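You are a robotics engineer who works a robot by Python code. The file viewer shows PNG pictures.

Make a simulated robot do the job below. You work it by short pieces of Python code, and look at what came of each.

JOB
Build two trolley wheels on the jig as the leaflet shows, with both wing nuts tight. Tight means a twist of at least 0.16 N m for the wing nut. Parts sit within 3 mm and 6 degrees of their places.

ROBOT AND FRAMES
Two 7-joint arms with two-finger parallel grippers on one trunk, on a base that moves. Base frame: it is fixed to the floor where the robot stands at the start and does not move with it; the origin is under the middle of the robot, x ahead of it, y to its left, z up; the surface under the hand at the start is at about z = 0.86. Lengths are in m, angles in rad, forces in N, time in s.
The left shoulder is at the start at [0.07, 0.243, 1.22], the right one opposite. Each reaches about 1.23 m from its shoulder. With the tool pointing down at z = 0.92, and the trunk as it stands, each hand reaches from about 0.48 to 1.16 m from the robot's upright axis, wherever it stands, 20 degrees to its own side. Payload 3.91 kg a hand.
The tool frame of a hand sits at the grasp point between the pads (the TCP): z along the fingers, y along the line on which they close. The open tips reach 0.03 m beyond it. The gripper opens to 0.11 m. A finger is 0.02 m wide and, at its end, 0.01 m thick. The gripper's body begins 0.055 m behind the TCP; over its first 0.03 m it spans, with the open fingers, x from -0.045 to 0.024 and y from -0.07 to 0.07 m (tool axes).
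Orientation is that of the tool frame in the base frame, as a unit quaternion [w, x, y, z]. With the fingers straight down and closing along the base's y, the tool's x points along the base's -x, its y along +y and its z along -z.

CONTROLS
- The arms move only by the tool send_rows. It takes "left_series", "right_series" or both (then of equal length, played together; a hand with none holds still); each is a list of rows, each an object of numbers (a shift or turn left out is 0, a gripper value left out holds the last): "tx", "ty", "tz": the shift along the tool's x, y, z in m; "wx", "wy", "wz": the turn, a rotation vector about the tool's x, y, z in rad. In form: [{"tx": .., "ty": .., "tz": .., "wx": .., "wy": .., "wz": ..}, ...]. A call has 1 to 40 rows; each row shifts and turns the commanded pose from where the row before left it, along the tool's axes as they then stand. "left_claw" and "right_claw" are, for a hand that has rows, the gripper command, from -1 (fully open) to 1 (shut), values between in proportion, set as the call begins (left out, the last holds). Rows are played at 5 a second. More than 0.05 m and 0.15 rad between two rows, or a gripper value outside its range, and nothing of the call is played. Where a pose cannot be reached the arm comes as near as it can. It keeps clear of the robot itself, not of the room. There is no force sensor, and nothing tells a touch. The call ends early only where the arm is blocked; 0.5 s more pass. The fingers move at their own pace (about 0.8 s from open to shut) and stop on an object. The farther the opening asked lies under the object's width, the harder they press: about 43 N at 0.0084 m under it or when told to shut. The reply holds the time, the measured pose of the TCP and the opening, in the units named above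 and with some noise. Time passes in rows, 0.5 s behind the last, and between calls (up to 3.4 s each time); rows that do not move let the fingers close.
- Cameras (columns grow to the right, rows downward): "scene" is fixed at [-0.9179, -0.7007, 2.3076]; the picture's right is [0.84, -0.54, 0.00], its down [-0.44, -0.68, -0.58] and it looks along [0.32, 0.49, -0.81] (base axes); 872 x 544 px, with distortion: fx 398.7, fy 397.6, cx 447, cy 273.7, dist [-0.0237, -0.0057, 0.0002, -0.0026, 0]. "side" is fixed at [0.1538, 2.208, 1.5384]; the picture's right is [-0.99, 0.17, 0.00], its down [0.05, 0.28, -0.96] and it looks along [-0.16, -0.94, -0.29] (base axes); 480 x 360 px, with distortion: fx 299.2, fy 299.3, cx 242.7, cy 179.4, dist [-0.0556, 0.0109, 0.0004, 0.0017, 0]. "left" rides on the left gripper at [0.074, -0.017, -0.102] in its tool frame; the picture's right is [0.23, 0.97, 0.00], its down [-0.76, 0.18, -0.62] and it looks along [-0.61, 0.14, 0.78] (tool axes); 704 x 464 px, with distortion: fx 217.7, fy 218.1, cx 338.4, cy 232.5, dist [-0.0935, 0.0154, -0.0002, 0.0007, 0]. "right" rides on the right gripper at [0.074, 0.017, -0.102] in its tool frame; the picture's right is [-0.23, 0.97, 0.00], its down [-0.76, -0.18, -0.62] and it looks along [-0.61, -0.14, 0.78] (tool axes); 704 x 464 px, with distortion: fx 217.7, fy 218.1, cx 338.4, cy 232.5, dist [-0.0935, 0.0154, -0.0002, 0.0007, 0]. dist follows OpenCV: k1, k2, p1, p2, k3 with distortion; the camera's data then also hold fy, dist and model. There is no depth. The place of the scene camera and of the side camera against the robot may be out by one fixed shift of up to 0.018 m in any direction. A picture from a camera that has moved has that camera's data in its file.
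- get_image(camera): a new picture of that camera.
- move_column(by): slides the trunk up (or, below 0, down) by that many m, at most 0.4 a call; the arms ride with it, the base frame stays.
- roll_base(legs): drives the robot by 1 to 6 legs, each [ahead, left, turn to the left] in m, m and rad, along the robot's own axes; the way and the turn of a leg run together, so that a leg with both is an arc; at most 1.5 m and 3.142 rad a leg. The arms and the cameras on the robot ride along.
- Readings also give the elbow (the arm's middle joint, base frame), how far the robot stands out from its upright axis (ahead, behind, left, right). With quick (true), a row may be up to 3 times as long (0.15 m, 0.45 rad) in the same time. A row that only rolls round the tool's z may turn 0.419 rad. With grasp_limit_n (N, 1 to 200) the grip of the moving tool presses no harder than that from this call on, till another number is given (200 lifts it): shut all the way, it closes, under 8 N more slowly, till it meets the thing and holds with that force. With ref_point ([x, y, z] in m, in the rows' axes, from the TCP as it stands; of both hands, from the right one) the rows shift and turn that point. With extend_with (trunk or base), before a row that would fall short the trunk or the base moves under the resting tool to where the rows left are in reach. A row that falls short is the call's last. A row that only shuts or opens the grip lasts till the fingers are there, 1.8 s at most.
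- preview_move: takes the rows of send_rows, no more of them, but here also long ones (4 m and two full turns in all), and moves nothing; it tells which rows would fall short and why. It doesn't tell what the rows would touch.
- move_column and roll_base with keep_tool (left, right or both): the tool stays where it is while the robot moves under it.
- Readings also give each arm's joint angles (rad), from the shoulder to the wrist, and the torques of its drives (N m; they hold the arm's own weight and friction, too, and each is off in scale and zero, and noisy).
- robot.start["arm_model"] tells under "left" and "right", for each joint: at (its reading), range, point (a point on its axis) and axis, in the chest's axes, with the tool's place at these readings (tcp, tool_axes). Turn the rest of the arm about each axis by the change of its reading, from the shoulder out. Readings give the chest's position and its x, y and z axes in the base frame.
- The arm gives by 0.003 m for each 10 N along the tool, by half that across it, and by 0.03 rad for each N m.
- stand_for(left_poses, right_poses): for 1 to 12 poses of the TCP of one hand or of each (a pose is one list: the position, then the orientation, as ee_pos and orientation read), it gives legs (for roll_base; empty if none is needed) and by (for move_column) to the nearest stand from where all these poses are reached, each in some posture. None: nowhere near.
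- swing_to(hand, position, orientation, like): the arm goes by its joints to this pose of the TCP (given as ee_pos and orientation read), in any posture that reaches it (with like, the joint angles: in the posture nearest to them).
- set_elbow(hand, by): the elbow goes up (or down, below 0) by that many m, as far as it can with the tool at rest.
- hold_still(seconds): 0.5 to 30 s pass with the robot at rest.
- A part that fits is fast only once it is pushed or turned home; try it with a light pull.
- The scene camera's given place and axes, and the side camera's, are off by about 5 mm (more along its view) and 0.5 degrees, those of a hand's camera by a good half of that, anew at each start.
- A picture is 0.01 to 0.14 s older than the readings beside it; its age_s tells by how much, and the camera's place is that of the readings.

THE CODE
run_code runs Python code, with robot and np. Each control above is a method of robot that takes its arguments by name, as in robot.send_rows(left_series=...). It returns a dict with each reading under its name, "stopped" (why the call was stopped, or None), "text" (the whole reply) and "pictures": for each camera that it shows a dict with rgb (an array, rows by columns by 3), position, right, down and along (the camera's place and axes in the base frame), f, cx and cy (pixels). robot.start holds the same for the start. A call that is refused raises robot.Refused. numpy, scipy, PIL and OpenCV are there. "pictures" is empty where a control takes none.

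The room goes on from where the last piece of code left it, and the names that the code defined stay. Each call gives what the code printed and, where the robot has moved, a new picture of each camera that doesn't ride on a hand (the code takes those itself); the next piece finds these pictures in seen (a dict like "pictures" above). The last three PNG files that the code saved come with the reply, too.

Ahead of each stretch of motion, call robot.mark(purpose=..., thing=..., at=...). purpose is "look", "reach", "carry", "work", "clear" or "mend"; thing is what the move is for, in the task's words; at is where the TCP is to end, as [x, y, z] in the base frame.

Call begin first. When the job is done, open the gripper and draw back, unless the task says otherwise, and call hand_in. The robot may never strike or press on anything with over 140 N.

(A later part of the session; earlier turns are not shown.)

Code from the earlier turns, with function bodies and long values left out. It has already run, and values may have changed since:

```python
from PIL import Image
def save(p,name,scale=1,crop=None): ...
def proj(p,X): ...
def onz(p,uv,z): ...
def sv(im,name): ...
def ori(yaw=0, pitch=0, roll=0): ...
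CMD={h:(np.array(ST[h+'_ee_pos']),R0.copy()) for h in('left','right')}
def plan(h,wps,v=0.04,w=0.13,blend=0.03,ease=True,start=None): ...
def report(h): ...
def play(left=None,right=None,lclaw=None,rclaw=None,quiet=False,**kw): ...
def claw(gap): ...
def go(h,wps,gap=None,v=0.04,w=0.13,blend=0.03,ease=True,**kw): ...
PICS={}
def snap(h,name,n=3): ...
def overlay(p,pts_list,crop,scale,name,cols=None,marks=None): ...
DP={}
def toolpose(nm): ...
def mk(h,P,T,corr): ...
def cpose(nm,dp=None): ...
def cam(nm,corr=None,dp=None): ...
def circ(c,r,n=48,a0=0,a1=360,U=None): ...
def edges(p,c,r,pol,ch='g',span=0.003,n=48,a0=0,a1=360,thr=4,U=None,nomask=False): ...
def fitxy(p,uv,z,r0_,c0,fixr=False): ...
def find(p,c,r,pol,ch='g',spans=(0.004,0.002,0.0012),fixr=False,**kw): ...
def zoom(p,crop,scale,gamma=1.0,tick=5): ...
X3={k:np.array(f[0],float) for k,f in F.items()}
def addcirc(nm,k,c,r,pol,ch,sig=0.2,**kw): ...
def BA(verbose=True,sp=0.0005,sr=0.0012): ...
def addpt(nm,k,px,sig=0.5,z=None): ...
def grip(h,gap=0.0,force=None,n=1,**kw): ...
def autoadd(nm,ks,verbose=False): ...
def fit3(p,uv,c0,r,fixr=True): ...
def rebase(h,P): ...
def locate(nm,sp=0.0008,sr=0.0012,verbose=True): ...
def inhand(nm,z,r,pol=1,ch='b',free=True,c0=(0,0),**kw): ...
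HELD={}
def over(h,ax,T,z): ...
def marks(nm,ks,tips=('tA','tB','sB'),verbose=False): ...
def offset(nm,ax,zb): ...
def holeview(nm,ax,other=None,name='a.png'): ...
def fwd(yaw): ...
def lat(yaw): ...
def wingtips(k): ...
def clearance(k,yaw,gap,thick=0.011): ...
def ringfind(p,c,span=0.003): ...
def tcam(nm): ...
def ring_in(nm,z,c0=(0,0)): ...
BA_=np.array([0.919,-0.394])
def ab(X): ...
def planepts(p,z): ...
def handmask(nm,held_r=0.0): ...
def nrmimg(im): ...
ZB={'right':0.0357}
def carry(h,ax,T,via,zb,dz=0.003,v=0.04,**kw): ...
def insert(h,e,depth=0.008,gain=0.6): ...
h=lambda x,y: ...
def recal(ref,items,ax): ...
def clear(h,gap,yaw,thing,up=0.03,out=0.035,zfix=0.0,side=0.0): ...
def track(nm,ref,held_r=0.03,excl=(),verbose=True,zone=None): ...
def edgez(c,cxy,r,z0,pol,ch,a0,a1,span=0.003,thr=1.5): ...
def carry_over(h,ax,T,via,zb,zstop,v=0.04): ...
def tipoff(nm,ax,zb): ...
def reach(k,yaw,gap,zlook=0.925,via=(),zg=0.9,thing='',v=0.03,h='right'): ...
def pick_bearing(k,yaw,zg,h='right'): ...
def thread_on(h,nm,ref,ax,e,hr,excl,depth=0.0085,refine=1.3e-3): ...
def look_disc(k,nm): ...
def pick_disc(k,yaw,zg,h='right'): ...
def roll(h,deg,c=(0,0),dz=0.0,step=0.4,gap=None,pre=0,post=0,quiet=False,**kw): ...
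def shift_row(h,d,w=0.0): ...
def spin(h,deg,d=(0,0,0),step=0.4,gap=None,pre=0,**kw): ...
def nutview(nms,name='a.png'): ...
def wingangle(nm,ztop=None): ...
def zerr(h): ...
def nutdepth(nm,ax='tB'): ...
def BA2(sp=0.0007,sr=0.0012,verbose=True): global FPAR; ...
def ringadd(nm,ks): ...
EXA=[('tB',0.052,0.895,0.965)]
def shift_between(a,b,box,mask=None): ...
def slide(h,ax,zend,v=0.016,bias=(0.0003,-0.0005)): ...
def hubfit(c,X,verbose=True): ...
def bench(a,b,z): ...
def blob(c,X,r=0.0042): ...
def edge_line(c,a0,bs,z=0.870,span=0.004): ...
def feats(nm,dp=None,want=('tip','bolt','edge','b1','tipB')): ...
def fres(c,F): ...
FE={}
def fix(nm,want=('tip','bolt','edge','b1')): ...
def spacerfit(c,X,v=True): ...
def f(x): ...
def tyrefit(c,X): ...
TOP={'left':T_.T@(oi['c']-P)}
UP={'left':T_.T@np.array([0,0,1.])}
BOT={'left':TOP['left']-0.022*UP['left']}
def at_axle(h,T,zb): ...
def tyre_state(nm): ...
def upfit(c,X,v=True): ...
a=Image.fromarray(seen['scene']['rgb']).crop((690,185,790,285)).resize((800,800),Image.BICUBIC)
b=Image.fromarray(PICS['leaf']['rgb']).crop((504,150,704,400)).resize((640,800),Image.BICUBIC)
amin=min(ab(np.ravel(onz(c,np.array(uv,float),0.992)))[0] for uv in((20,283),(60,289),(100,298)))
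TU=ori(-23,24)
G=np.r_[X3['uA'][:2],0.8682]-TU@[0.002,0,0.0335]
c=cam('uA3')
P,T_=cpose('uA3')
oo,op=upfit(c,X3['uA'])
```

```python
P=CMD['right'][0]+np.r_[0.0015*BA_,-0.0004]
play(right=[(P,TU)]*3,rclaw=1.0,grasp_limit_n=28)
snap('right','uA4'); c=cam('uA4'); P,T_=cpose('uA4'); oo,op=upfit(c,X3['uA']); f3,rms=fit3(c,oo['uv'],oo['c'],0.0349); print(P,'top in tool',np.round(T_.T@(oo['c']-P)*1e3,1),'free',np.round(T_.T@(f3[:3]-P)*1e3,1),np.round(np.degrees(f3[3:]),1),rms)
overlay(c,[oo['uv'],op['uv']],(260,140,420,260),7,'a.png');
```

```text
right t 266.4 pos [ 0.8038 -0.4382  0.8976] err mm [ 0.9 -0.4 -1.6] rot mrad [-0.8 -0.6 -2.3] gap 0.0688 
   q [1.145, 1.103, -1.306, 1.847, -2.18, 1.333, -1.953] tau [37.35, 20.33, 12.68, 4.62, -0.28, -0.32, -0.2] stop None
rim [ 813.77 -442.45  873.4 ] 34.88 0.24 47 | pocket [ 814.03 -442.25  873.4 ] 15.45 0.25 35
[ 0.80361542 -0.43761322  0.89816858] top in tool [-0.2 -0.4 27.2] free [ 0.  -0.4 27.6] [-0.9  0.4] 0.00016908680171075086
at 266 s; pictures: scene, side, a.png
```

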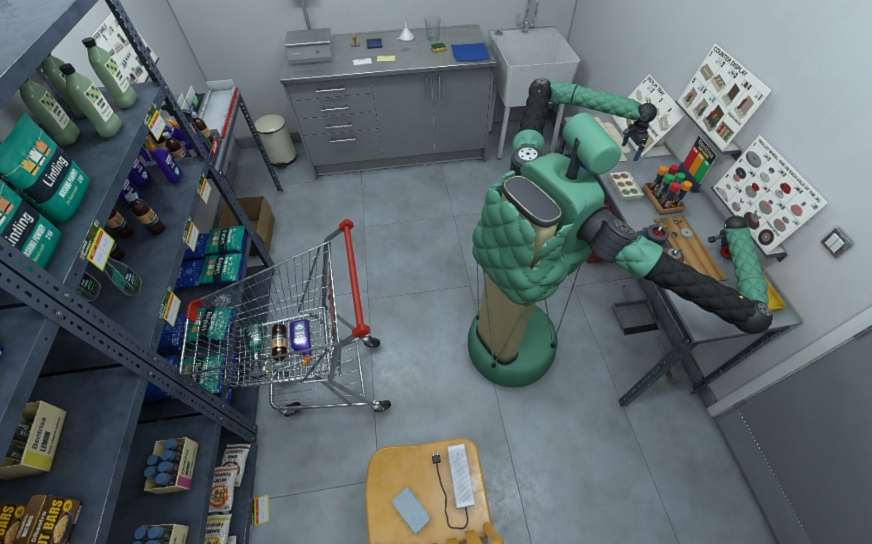

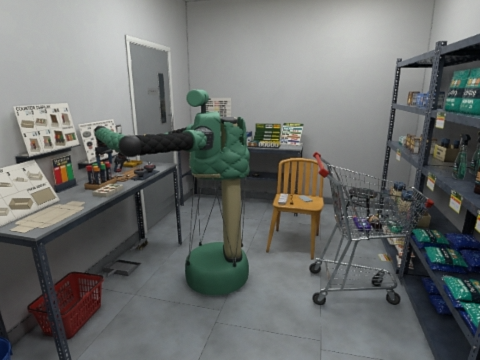

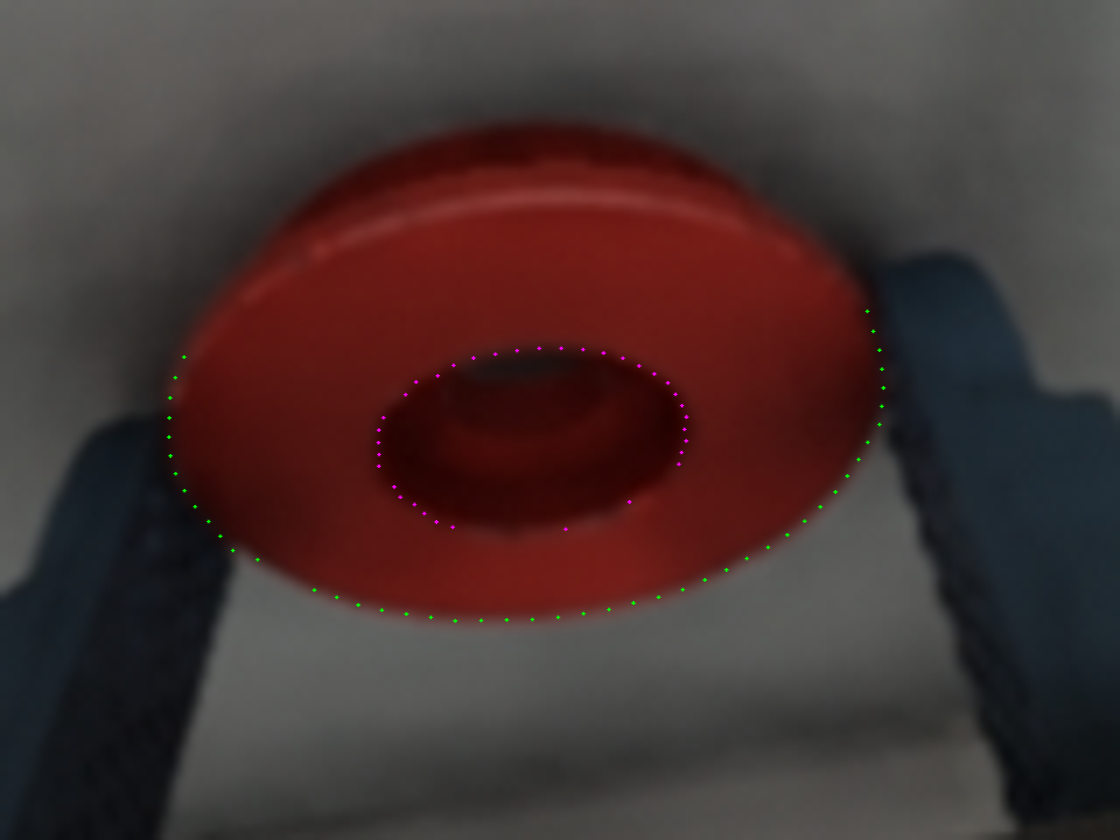

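```python
TOP['right']=np.array([-0.0001,-0.0004,0.0274]); UP['right']=TU.T@np.array([0,0,1.]); BOT['right']=TOP['right']-0.0155*UP['right']
P=CMD['right'][0]; H=at_axle('right',TU,0.9616)+[0.0006,-0.0004,0]
robot.mark(purpose='carry',thing='upper hub half of the second wheel',at=at_axle('right',TU,0.917).tolist())
poses=plan('right',[(P+np.r_[-0.006*BA_,0.018],TU),(bench(0.85,-0.07,0.95),TU),(bench(0.70,0.0,1.03),TU),(H+[0,0,0.028],TU),(H+[0,0,0.006],TU)],v=0.04,blend=[0.01,0.03,0.05,0.02])
poses+=[(H+[0,0,0.001],TU)]
poses+=plan('right',[(H+[0,0,0.9262-0.9616],TU)],v=0.011,start=poses[-1])
play(right=poses)
def hub_state(nm,want=('tip','edge','bolt')):
    snap('right',nm); fix(nm,want); c=cam(nm); P,T_=cpose(nm); top=P+T_@TOP['right']; oo,op=upfit(c,top); f3=fit3(c,oo['uv'],oo['c'],0.0349)[0]
    print('top',np.round(top,4),'offset mm',np.round((top-X3['tA'])[:2]*1e3,2),'free',np.round(f3[:3],4),'tilt',np.round(np.degrees(f3[3:]),1)); return c,oo,top,f3
c,oo,top,f3=hub_state('uA5')
overlay(c,[oo['uv'],proj(c,circ(X3['tA'],0.004,16)),proj(c,circ(X3['yA'],0.0296,40))],(104,0,604,300),3,'a.png');
```

```text
right t 270.0 pos [ 0.5685 -0.1895  0.9667] err mm [ 0.1 -0.1  0. ] rot mrad [-1.2 -0.5 -0.4] gap 0.0684 
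   q [1.239, 0.923, -1.408, 2.433, -2.192, 1.773, -1.314] tau [34.88, 11.06, 10.72, 5.05, -0.35, 0.05, -0.12] stop None
uA5 fix ppeeeeeee res [-2.8 -0.8  2.5 -3.7 -1.2 -1.4 -1.6 -1.8 -1.9 -1.9 -2.3] dp [ 1.5 -0.9 -1.3  1.5 -1.   2.5] -> [ 0.5701 -0.1896  0.9658]
rim [ 578.6  -193.08  940.77] 35.27 0.85 57 | pocket [ 581.05 -194.5   940.77] 15.73 0.16 36
top [ 0.5802 -0.1943  0.9408] offset mm [ 2.22 -0.55] free [ 0.5793 -0.1936  0.9405] tilt [-1.6  1.2]
at 270 s; pictures: scene, side, a.png
```

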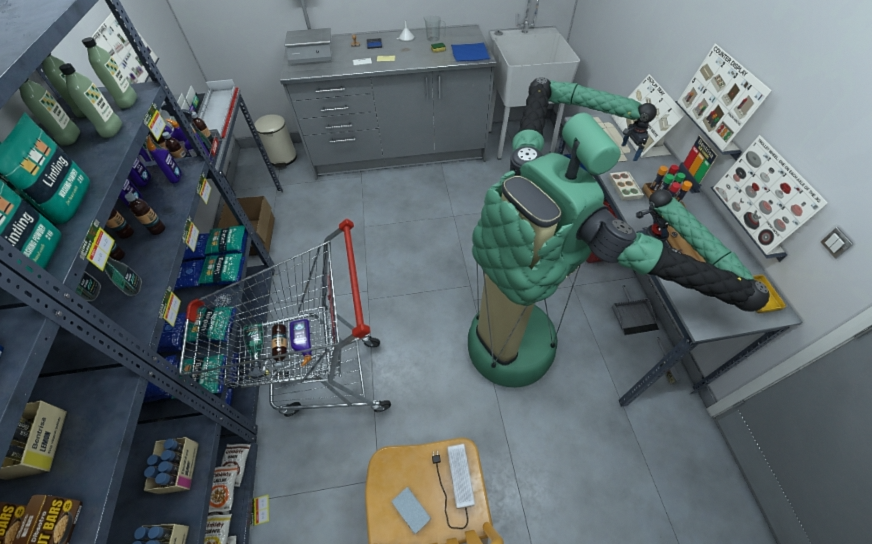

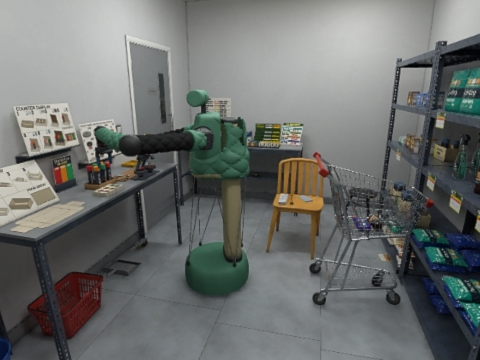

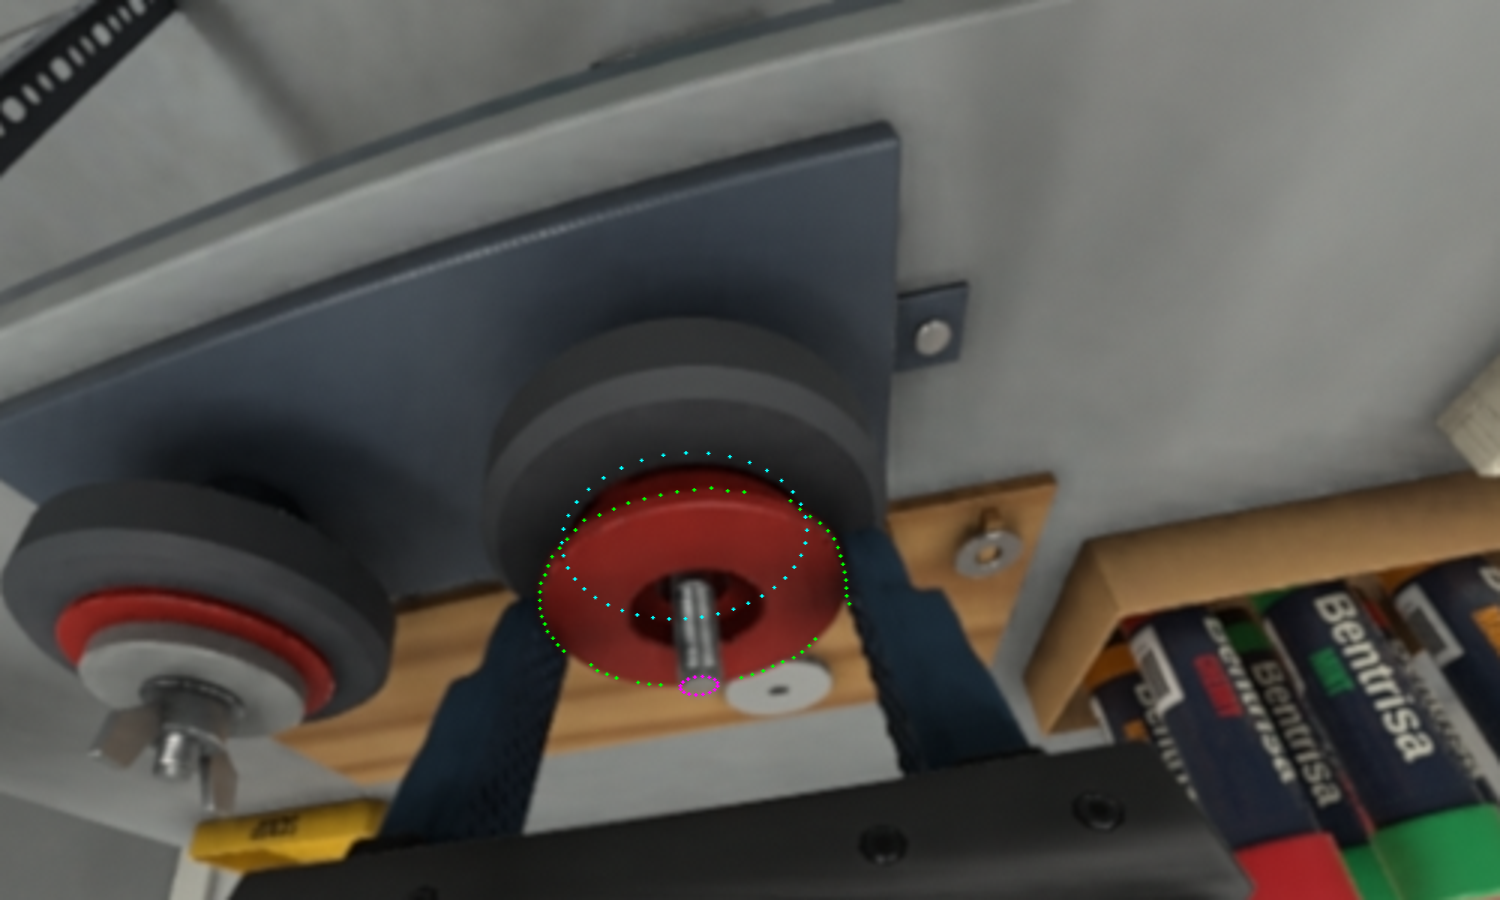

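```python
c9=cam('yA9'); ot=find(c9,X3['yA'],0.0435,-1,'g',spans=(0.003,0.002,0.0015),n=72,thr=0.4); print('yA9 top edge',np.round(ot['c']*1e3,1),ot['r'],ot['rms'],ot['n'])
c=cam('uA5',dp=np.zeros(6)); print(toolpose('uA5')[0])
for z in(0.9215,0.9225,0.9235):
    uv=edges(c,np.r_[X3['yA'][:2],z],0.0435,-1,'g',0.004,n=40,a0=95,a1=220,thr=1.0); cc,r_,res=fitxy(c,uv,z,0.0435,X3['yA'],False); print(z,np.round(cc*1e3,1),round(r_*1e3,2),round(res.std()*1e3,2),len(uv))
for F in FE['uA5'][:2]: print(np.round((np.ravel(onz(c,F[2],F[1][2]))-F[1])*1e3,2))
ob=find(c,[*X3['tB'][:2],0.9616],0.004,1,'b',spans=(0.003,0.0015,0.001),n=32,nomask=True,thr=2,fixr=True); print('tipB',np.round((ob['c']-X3['tB'])*1e3,2),ob['rms'])
c['rgb']=(255*(c['rgb']/255.)**0.6).astype(np.uint8)
overlay(c,[uv,proj(c,circ(X3['tA'],0.004,16)),proj(c,circ(X3['yA'],0.0296,40))],(255,95,415,245),8,'a.png');
```

```text
yA9 top edge [ 583.2 -194.   922.5] 0.044627982171516145 0.0006594551398773122 31
[ 0.56859509 -0.18865415  0.96713764]
0.9215 [ 583.3 -196.6  921.5] 46.89 0.08 40
0.9225 [ 582.3 -196.1  922.5] 46.58 0.09 40
0.9235 [ 581.3 -195.4  923.5] 46.06 0.08 40
[ 1.17 -0.19  0.  ]
[ 0.17 -0.16  0.  ]
tipB [3.19 3.96 0.  ] 0.00017221635812555443
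at 270 s; pictures: a.png
```

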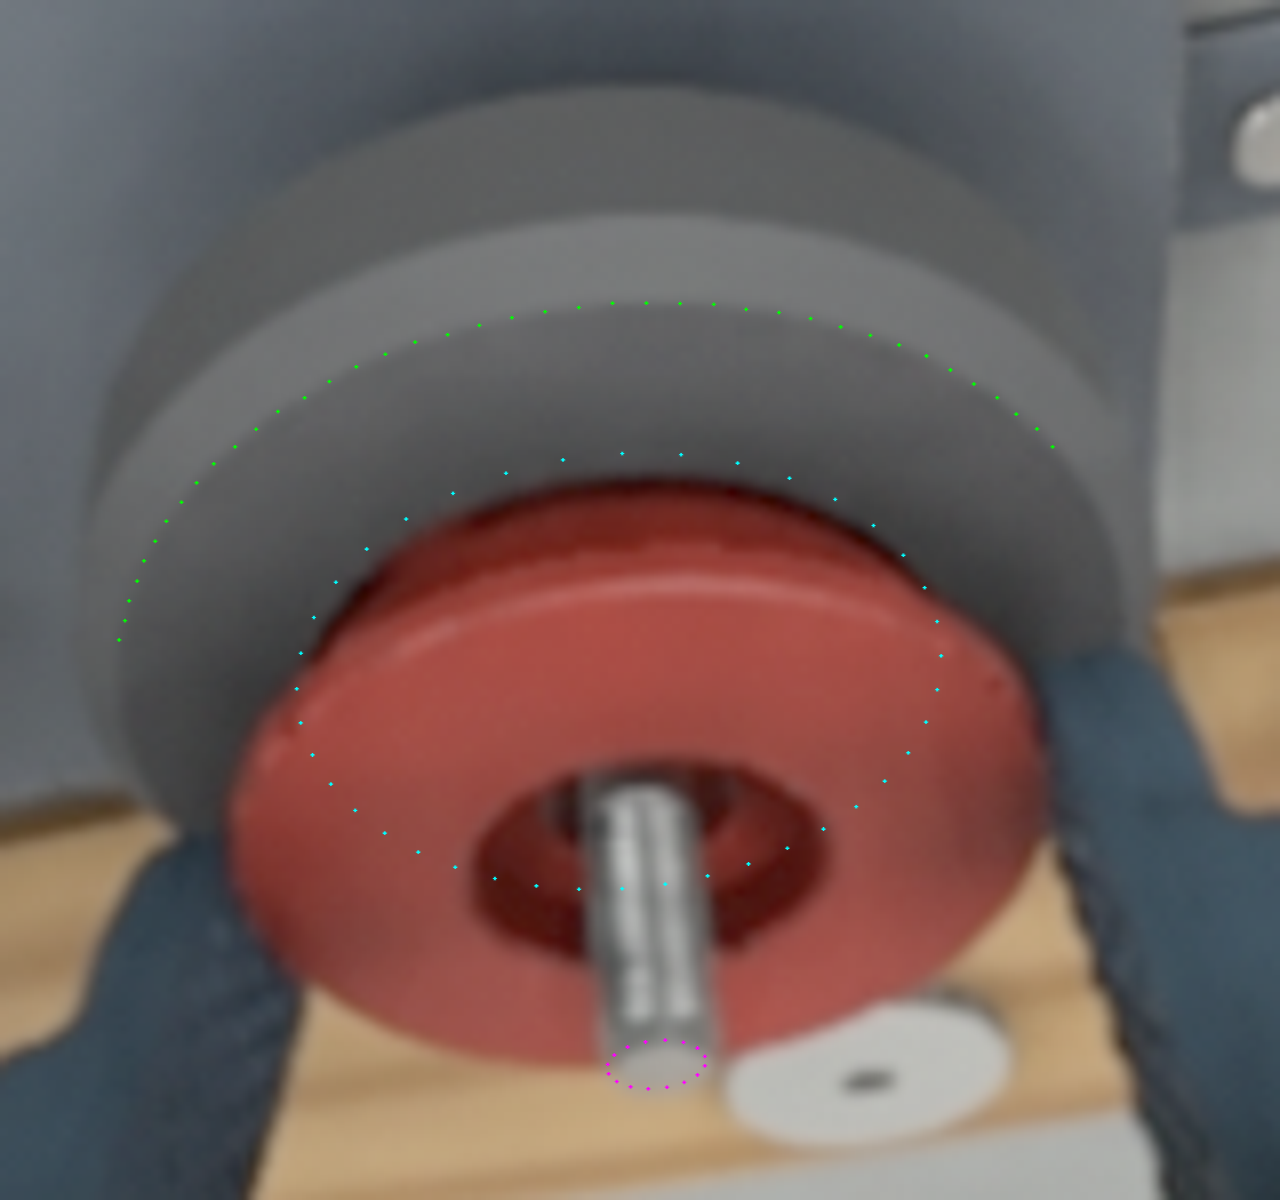

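```python
c7=cam('y7'); o7=tyrefit(c7,[*X3['tB'][:2],0.9228]); uv=edges(c7,o7['c'],0.045,-1,'g',0.003,n=60,a0=60,a1=240,thr=0.4); print('edge radius',np.median(np.linalg.norm(onz(c7,uv,0.9228)[:,:2]-o7['c'][:2],axis=1)),len(uv))
def hub_state(nm):
    snap('right',nm); fix(nm,('tip','bolt')); c=cam(nm); P,T_=cpose(nm); top=P+T_@TOP['right']
    op=find(c,top+0.0005*fwd(-23),0.0156,-1,'r',spans=(0.002,0.0015,0.001),n=48,thr=2)
    uv=edges(c,np.r_[X3['yA'][:2],0.9228],0.0435,-1,'g',0.004,n=40,a0=95,a1=220,thr=1.0); cc,r_,res=fitxy(c,uv,0.9228,0.045,X3['yA'],True)
    fl=lambda v:np.round(np.array([v[:2]@fwd(-23)[:2],v[:2]@lat(-23)[:2]])*1e3,2)
    print('top z %.4f'%top[2],'hub fwd/lat',fl(top-X3['tA']),'pocket-hub',fl(op['c']-top),'tyre fwd/lat',fl(cc-X3['tA'])); return top
P=CMD['right'][0]+0.0012*fwd(-23)-0.0007*lat(-23)
play(right=[(P-[0,0,0.0005],TU),(P-[0,0,0.002],TU),(P-[0,0,0.005],TU)])
top=hub_state('uA6')
sv(np.hstack([zoom(PICS[n],(265,125,405,245),6,0.6,tick=5) for n in('uA5','uA6')]),'a.png')
```

```text
tyre hole [ 521.  -325.6  922.8] 29.68 0.13 62
edge radius 0.04225811763610546 10
right t 271.5 pos [ 0.5699 -0.1895  0.9618] err mm [0.6 1.  0.1] rot mrad [-0.8 -0.6 -2.3] gap 0.0684 
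   q [1.234, 0.927, -1.412, 2.429, -2.204, 1.766, -1.318] tau [33.61, 10.77, 9.99, 5.87, -0.3, -0.1, -0.18] stop None
uA6 fix p res [ 0.1 -0.1] dp [-0.1  0.3 -0.   0.1  0.   0.1] -> [ 0.5695 -0.1894  0.9626]
top z 0.9376 hub fwd/lat [1.62 0.17] pocket-hub [0.71 0.12] tyre fwd/lat [ 2.59 -0.29]
at 272 s; pictures: scene, side, a.png
```

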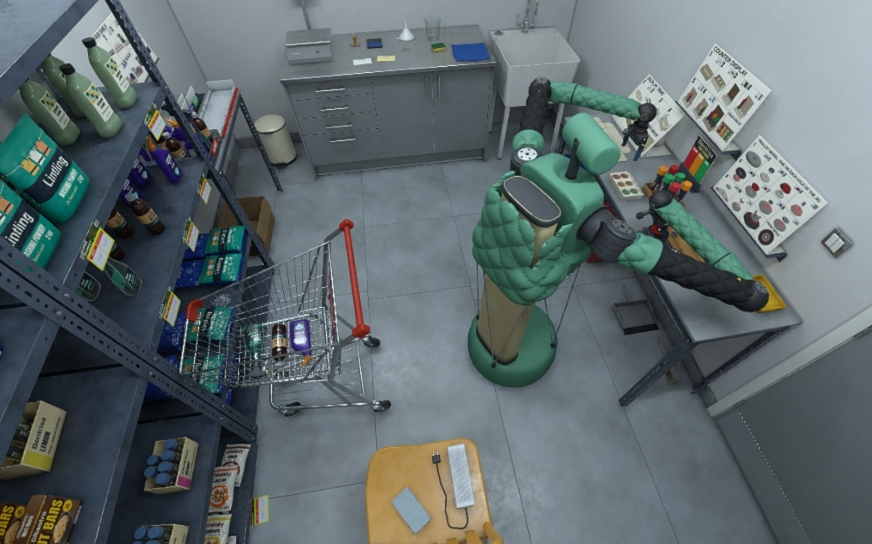

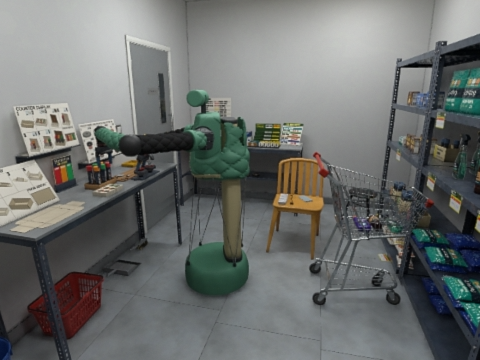

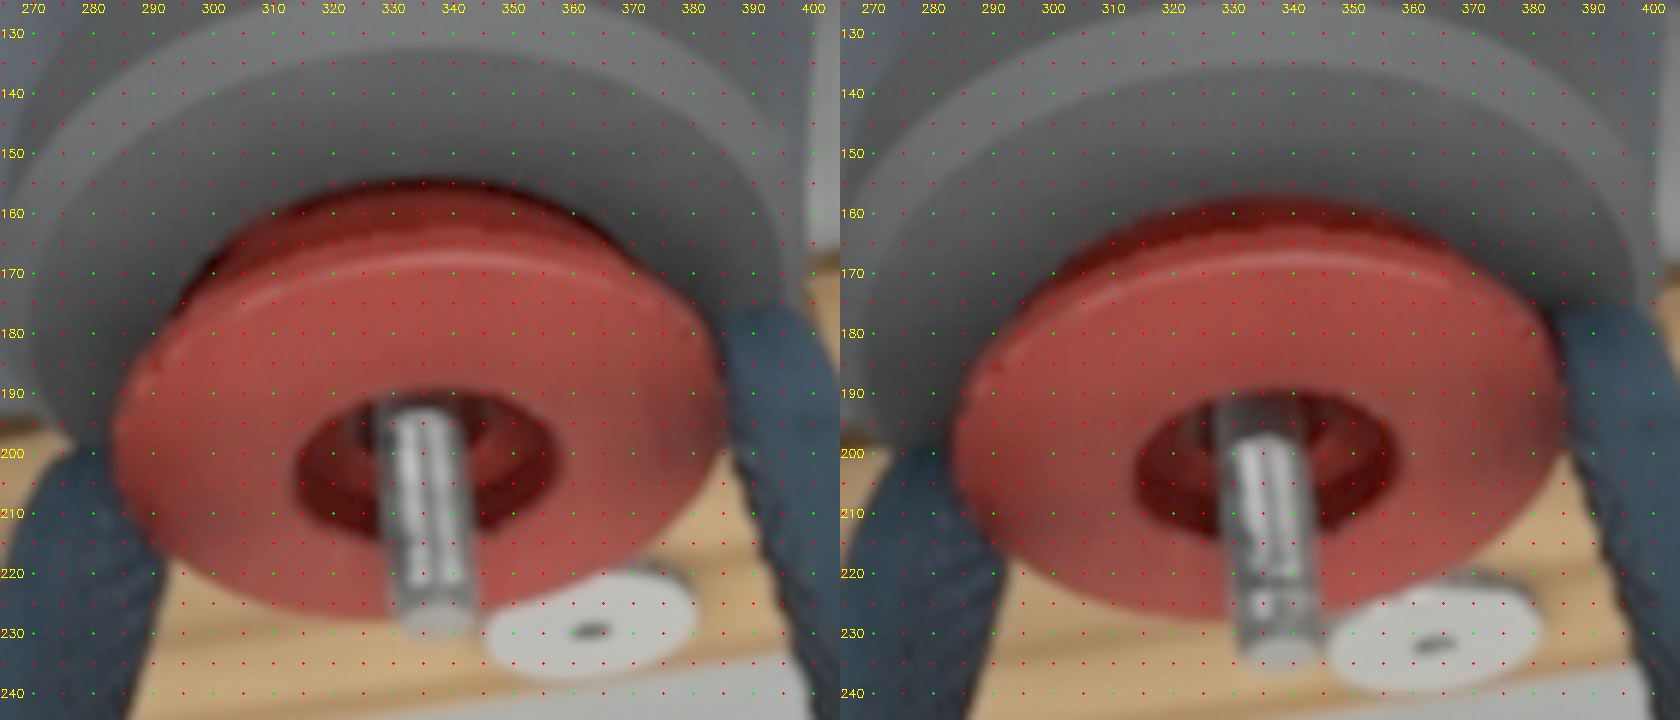

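```python
P=CMD['right'][0]-0.0013*fwd(-23)-0.0002*lat(-23)
play(right=[(P,TU),(P-[0,0,0.0015],TU),(P-[0,0,0.0052],TU)])
top=hub_state('uA7')
sv(np.hstack([zoom(PICS[n],(265,125,405,255),6,0.6,tick=5) for n in('uA6','uA7')]),'a.png')
```

```text
right t 272.5 pos [ 0.5673 -0.1895  0.9581] err mm [-0.7  0.7  1.6] rot mrad [-5.4 -3.6 -2.9] gap 0.0684 
   q [1.227, 0.923, -1.419, 2.429, -2.217, 1.768, -1.314] tau [31.17, 8.87, 7.18, 5.65, 0.12, -0.56, 0.03] stop None
uA7 fix pp res [-0.4 -0.7  0.7  0.7] dp [ 0.4  0.4 -0.7  0.6 -0.8 -0.4] -> [ 0.5676 -0.1891  0.9578]
top z 0.9329 hub fwd/lat [-0.17 -0.25] pocket-hub [0.62 0.11] tyre fwd/lat [ 0.31 -0.2 ]
at 273 s; pictures: scene, side, a.png
```

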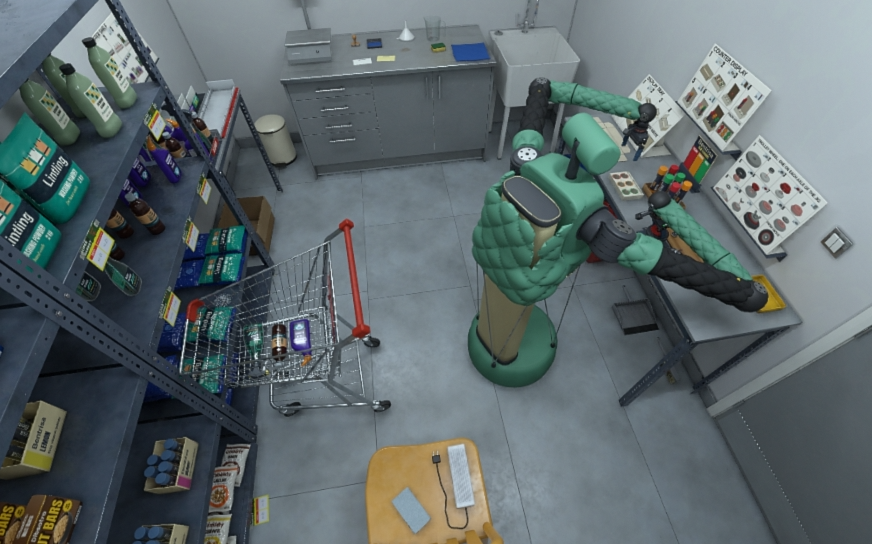

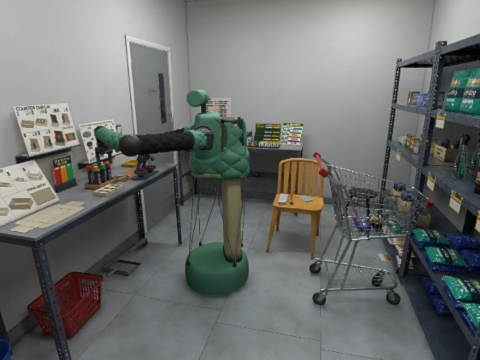

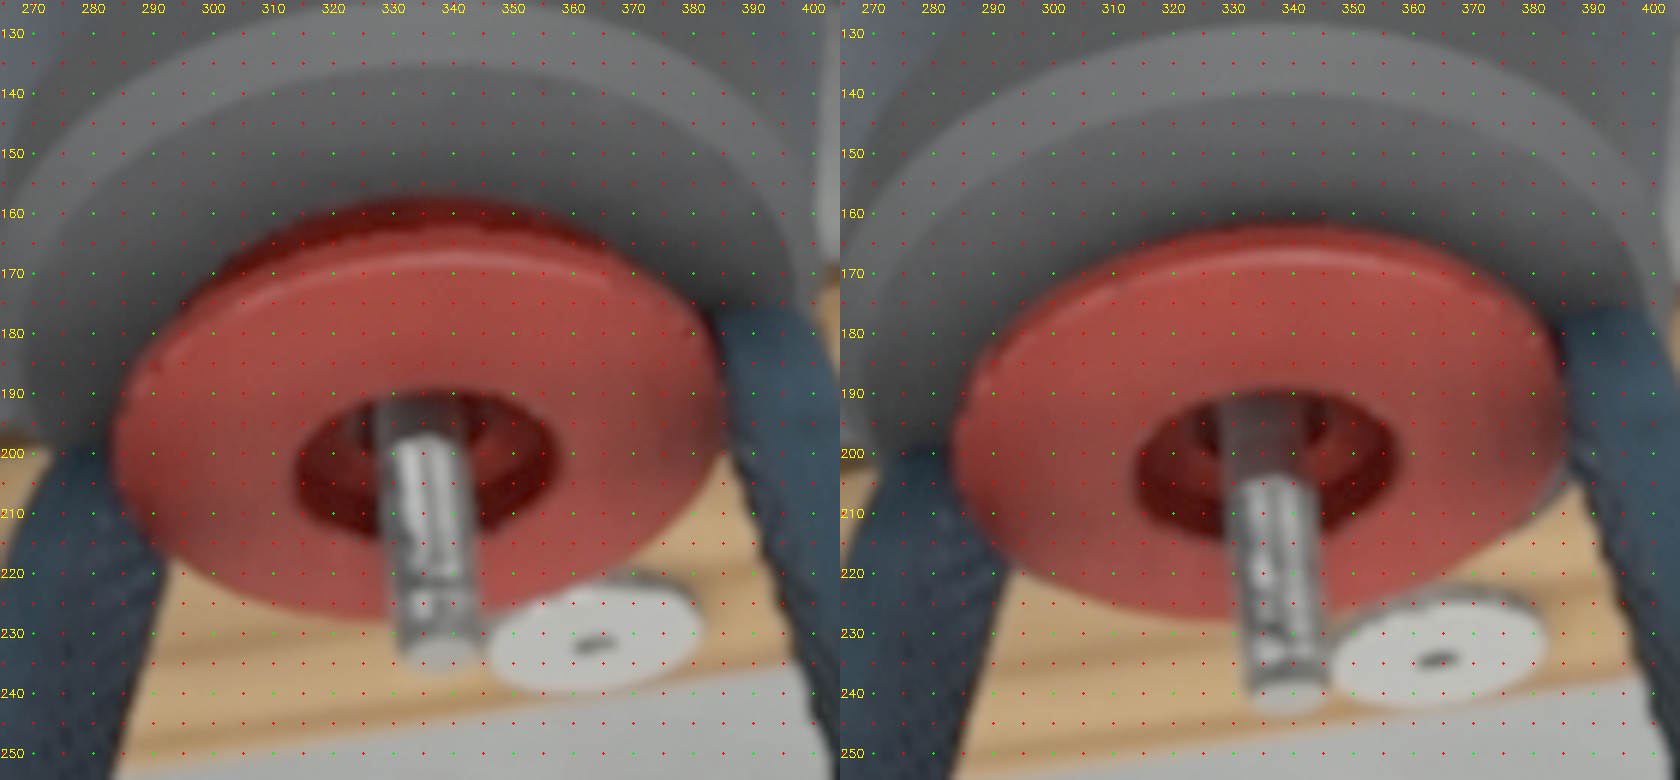

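```python
P=CMD['right'][0]+[0,0,0.0022]; E=np.r_[X3['tA'][:2]+0.03*fwd(-23)[:2],0.998]
robot.mark(purpose='clear',thing='upper hub half of the second wheel',at=E.tolist())
play(right=[(P,TU),(P,TU)]+plan('right',[(P+[0,0,0.025],ori(-23,19)),(E,ori(-27,4))],v=0.025,blend=0.015,start=(P,TU)),rclaw=claw(0.088))
snap('right','uA8'); fix('uA8',('tip','bolt','edge','b1')); c=cam('uA8'); oo,op=upfit(c,[*X3['tA'][:2],0.929]); f3=fit3(c,oo['uv'],oo['c'],0.0349)[0]; print(np.round(f3[:3],4),np.round(np.degrees(f3[3:]),1))
c7=cam('u7'); o7,_=upfit(c7,[*X3['tB'][:2],0.929]); f7=fit3(c7,o7['uv'],o7['c'],0.0349)[0]; print(np.round(f7[:3],4),np.round(np.degrees(f7[3:]),1),cpose('u7')[0])
sv(np.hstack([overlay(c,[oo['uv']],(240,60,430,240),4,None),overlay(c7,[o7['uv']],(240,60,430,240),4,None)]),'a.png')
print([(y,round(clearance('b1',y,0.042)[0]*1e3,1),clearance('b1',y,0.042)[1]) for y in range(-50,11,10)])
```

```text
right t 274.2 pos [ 0.6069 -0.2057  0.9994] err mm [ 1.3 -0.2  1.4] rot mrad [ 2.2 -0.6  0.8] gap 0.0878 
   q [1.278, 0.949, -1.293, 2.251, -1.758, 1.712, -1.412] tau [37.07, 9.14, 11.0, 3.68, -0.09, -0.11, -0.09] stop None
uA8 fix pppeeeeeee res [ 0.7  0.  -0.2  1.4 -0.4 -0.2  0.3  0.4  0.6  0.5  0.8  0.5  0.5] dp [-0.3  0.3  0.2 -0.3  0.7 -1.1] -> [ 0.6061 -0.2047  0.9995]
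rim [ 578.18 -194.17  929.  ] 35.02 0.06 72 | pocket [ 578.14 -194.12  929.  ] 15.57 0.12 38
[ 0.5781 -0.194   0.9294] [-0.1  0.3]
rim [ 520.97 -326.14  929.  ] 34.76 0.05 72 | pocket [ 520.99 -326.07  929.  ] 15.47 0.13 39
[ 0.5211 -0.3263  0.9284] [ 0.1 -0. ] [ 0.55546326 -0.34599728  0.98346444]
[(-50, np.float64(19.1), 'd1'), (-40, np.float64(23.5), 'd1'), (-30, np.float64(27.3), 'd1'), (-20, np.float64(29.7), 'd1'), (-10, np.float64(25.7), 'd1'), (0, np.float64(21.9), 'd1'), (10, np.float64(16.8), 'd1')]
at 274 s; pictures: scene, side, a.png
```

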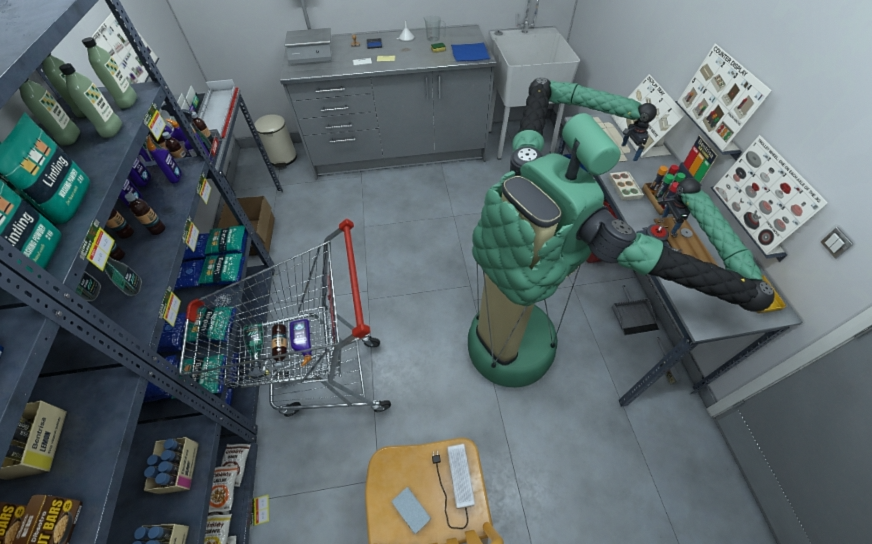

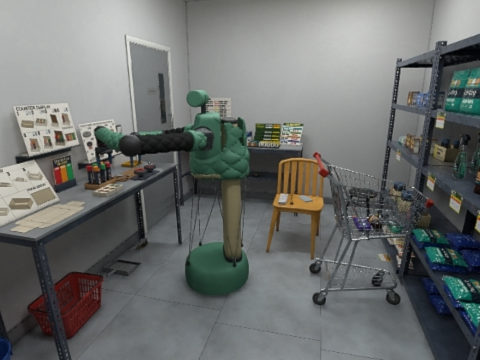

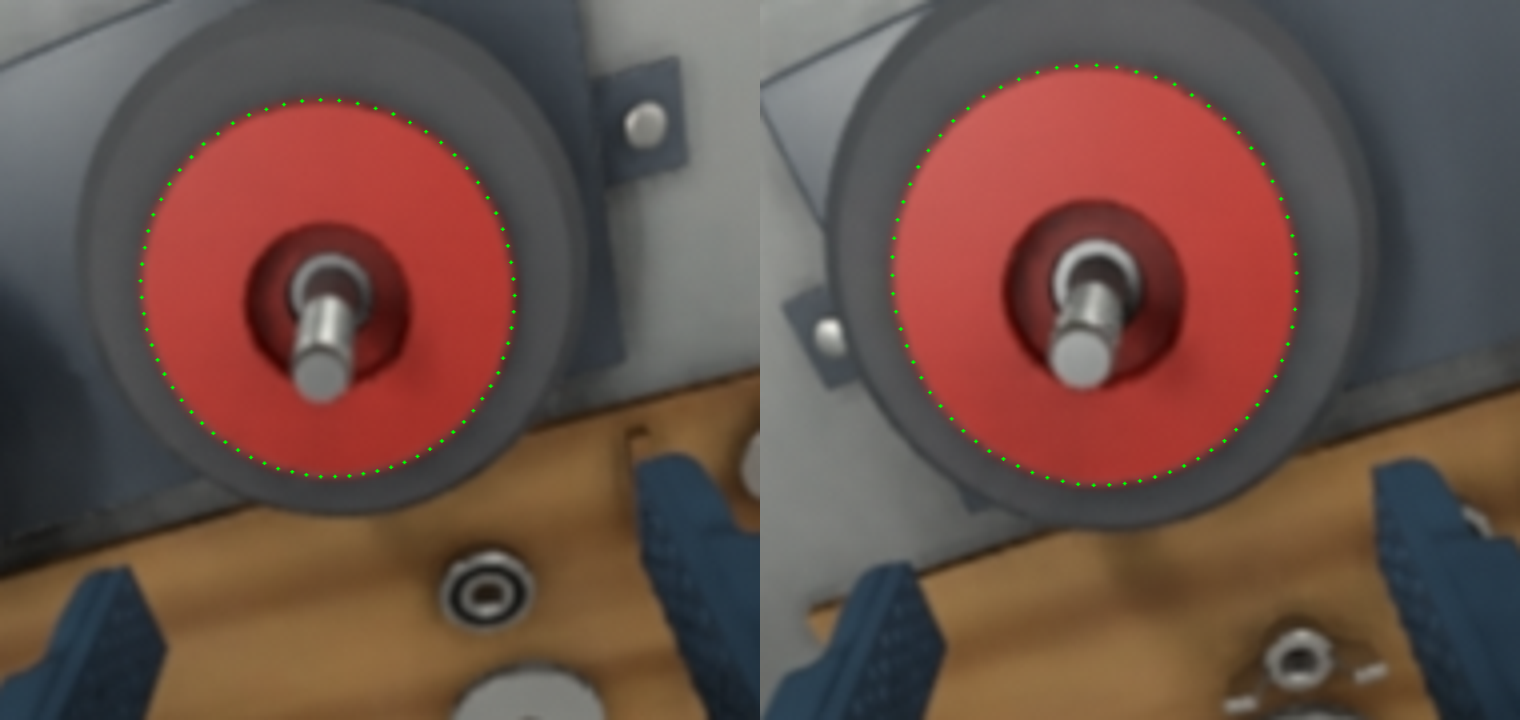

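```python
reach('b1',-30,0.042,thing='upper bearing of the second wheel',zg=0.9028)
snap('right','b1a'); c=cam('b1a'); o=ringfind(c,X3['b1']); print(np.round((o['c']-X3['b1'])*1e3,2),o['r'],o['rms'],o['n'])
assert np.linalg.norm(o['c']-X3['b1'])<0.002 and o['rms']<0.0002
pick_bearing('b1',-30,0.9024)
print(HELD,ZB); save(PICS['b1c'],'a.png',2,(104,0,604,300))
```

```text
right t 275.9 pos [ 0.687  -0.2293  0.9241] err mm [-0.9  0.5 -0.9] rot mrad [-5.3  3.5 -0.3] gap 0.0417 
   q [1.204, 0.916, -1.321, 2.025, -1.798, 1.628, -1.543] tau [41.19, 12.97, 12.1, 5.7, -0.09, -0.14, -0.09] stop None
[-0.53 -0.23  0.  ] 0.012169740971354906 5.1093662051621675e-05 48
right t 276.9 pos [ 0.6884 -0.2313  0.9016] err mm [ 0.5 -1.5 -0.8] rot mrad [-5.3  3.5 -0.3] gap 0.0417 
   q [1.18, 0.915, -1.333, 2.012, -1.827, 1.602, -1.552] tau [40.75, 13.31, 11.74, 5.71, -0.14, -0.13, -0.08] stop None
ring in hand [-0.07  0.04 27.48] r 12.27 rms 0.08 47 | free [ 1.04  0.32 25.59] tilt [1.2 0.5]
right t 278.4 pos [ 0.6882 -0.231   0.9018] err mm [ 0.3 -1.2 -0.6] rot mrad [ 2.4  1.4 -0.3] gap 0.0286 
   q [1.178, 0.916, -1.33, 2.012, -1.824, 1.595, -1.553] tau [40.15, 14.28, 11.91, 6.35, 0.03, -0.02, -0.17] stop None
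ring in hand [-0.64 -0.38 27.58] r 12.3 rms 0.06 46 | free [ 0.43 -0.09 25.81] tilt [0.7 0.1]
{'right': array([-0.00063646, -0.00038361,  0.02757595]), 'left': array([0.00104632, 0.00023755, 0.02736863])} {'right': np.float64(0.03757595381717626), 'left': np.float64(0.042868628821764385)}
at 278 s; pictures: scene, side, a.png
```

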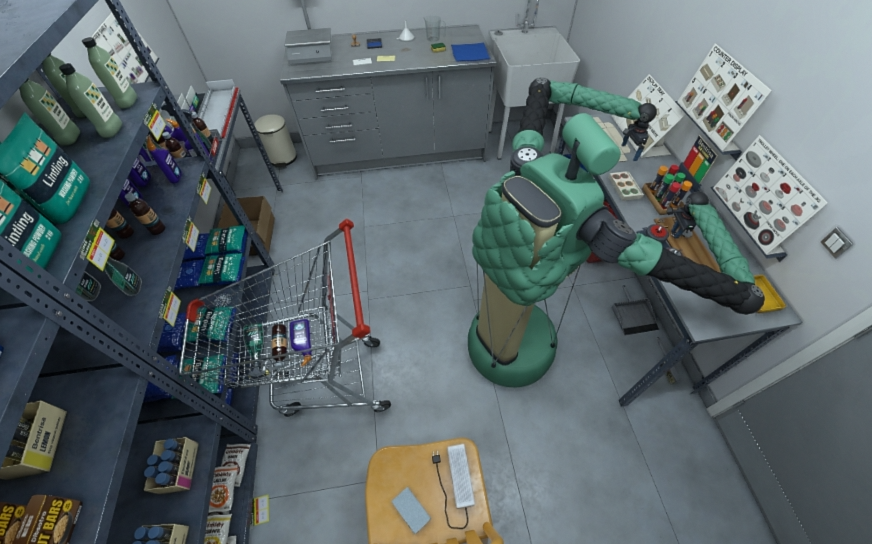

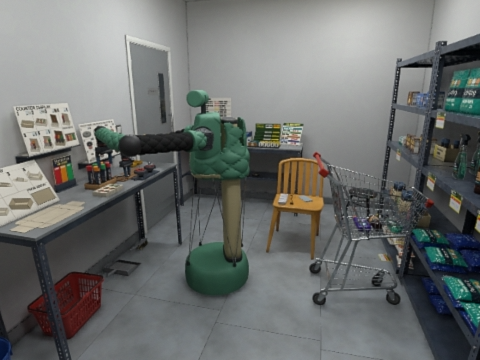

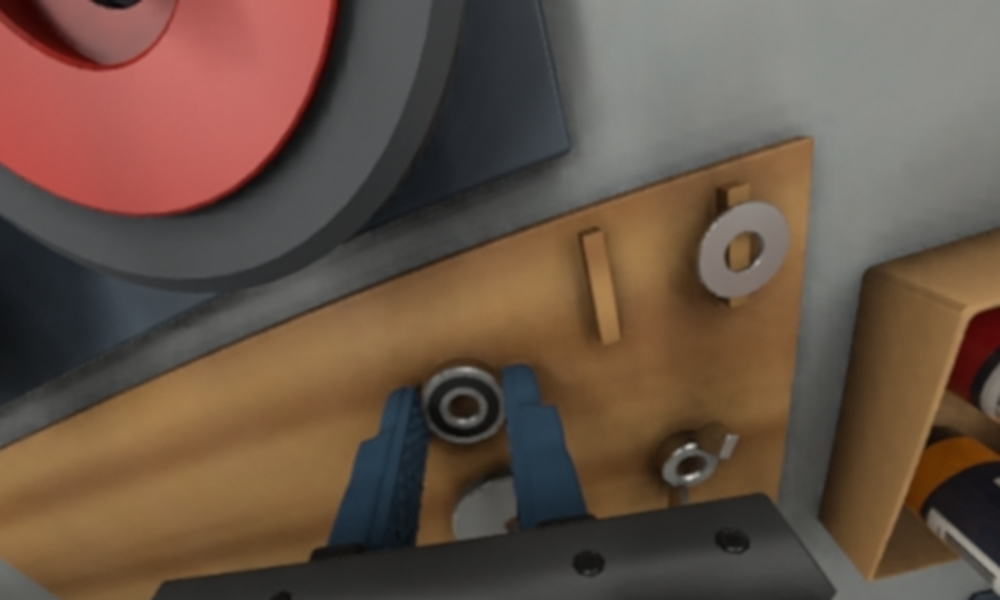

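```python
o=ring_in('b1c',0.0269); HELD['right']=o['c']; ZB['right']=0.0369
def carryA(T,via,zb,dz=0.003,bias=(0.0004,-0.0008),v=0.04):
    z=X3['tA'][2]+zb+dz; H=over('right','tA',T,z); H[:2]+=bias
    poses=plan('right',list(via)+[(H+[0,0,0.022],T),(H+[0,0,0.006],T)],v=v,blend=[0.04]*len(via)+[0.016])
    poses+=[(H+[0,0,0.002],T),(H,T)]
    return play(right=poses)
T_=ori(-30); P=CMD['right'][0]
robot.mark(purpose='carry',thing='upper bearing of the second wheel',at=[0.578,-0.1935,0.963])
carryA(T_,[(P+[0,0,0.04],T_),((0.655,-0.219,1.02),T_)],ZB['right'],dz=0.0035)
XA=EXA+[('tA',0.052,0.895,0.93)]
snap('right','b1d'); track('b1d','hA',0.018,excl=XA); e=offset('b1d','tA',ZB['right']); d0=DP['b1d']; fix('b1d',('bolt','edge','tipB')); e2=offset('b1d','tA',ZB['right']); DP['b1d']=d0; o=ring_in('b1d',HELD['right'][2])
holeview('b1d','tA')
```

```text
ring in hand [-0.24 -0.28 26.9 ] r 12.23 rms 0.06 46 | free [ 0.43 -0.09 25.81] tilt [0.7 0.1]
right t 280.5 pos [ 0.5769 -0.1952  1.0013] err mm [-1.5 -1.  -0.7] rot mrad [ 2.4  1.4 -0.3] gap 0.029 
   q [1.26, 0.953, -1.265, 2.29, -1.682, 1.719, -1.316] tau [36.63, 11.64, 11.17, 4.11, -0.05, -0.13, -0.15] stop None
b1d tracked 10 inl 8 med px 0.17 dp [-0.3  0.1  0.1  0.4 -0.2 -0.6] -> [ 0.577  -0.1953  1.0027]
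part bottom minus axle tip, mm [-1.01 -1.81  4.18]
b1d fix peeeeeee res [ 0.1  0.3 -0.1 -0.   0.2  0.3  0.2 -0.1 -0. ] dp [ 0.1  0.   0.2  0.1 -0.1 -0.2] -> [ 0.5774 -0.1954  1.0028]
part bottom minus axle tip, mm [-0.64 -1.85  4.28]
ring in hand [-0.24 -0.29 26.9 ] r 12.21 rms 0.07 48 | free [ 0.32 -0.13 25.98] tilt [0.7 0. ]
at 281 s; pictures: scene, side, a.png
```

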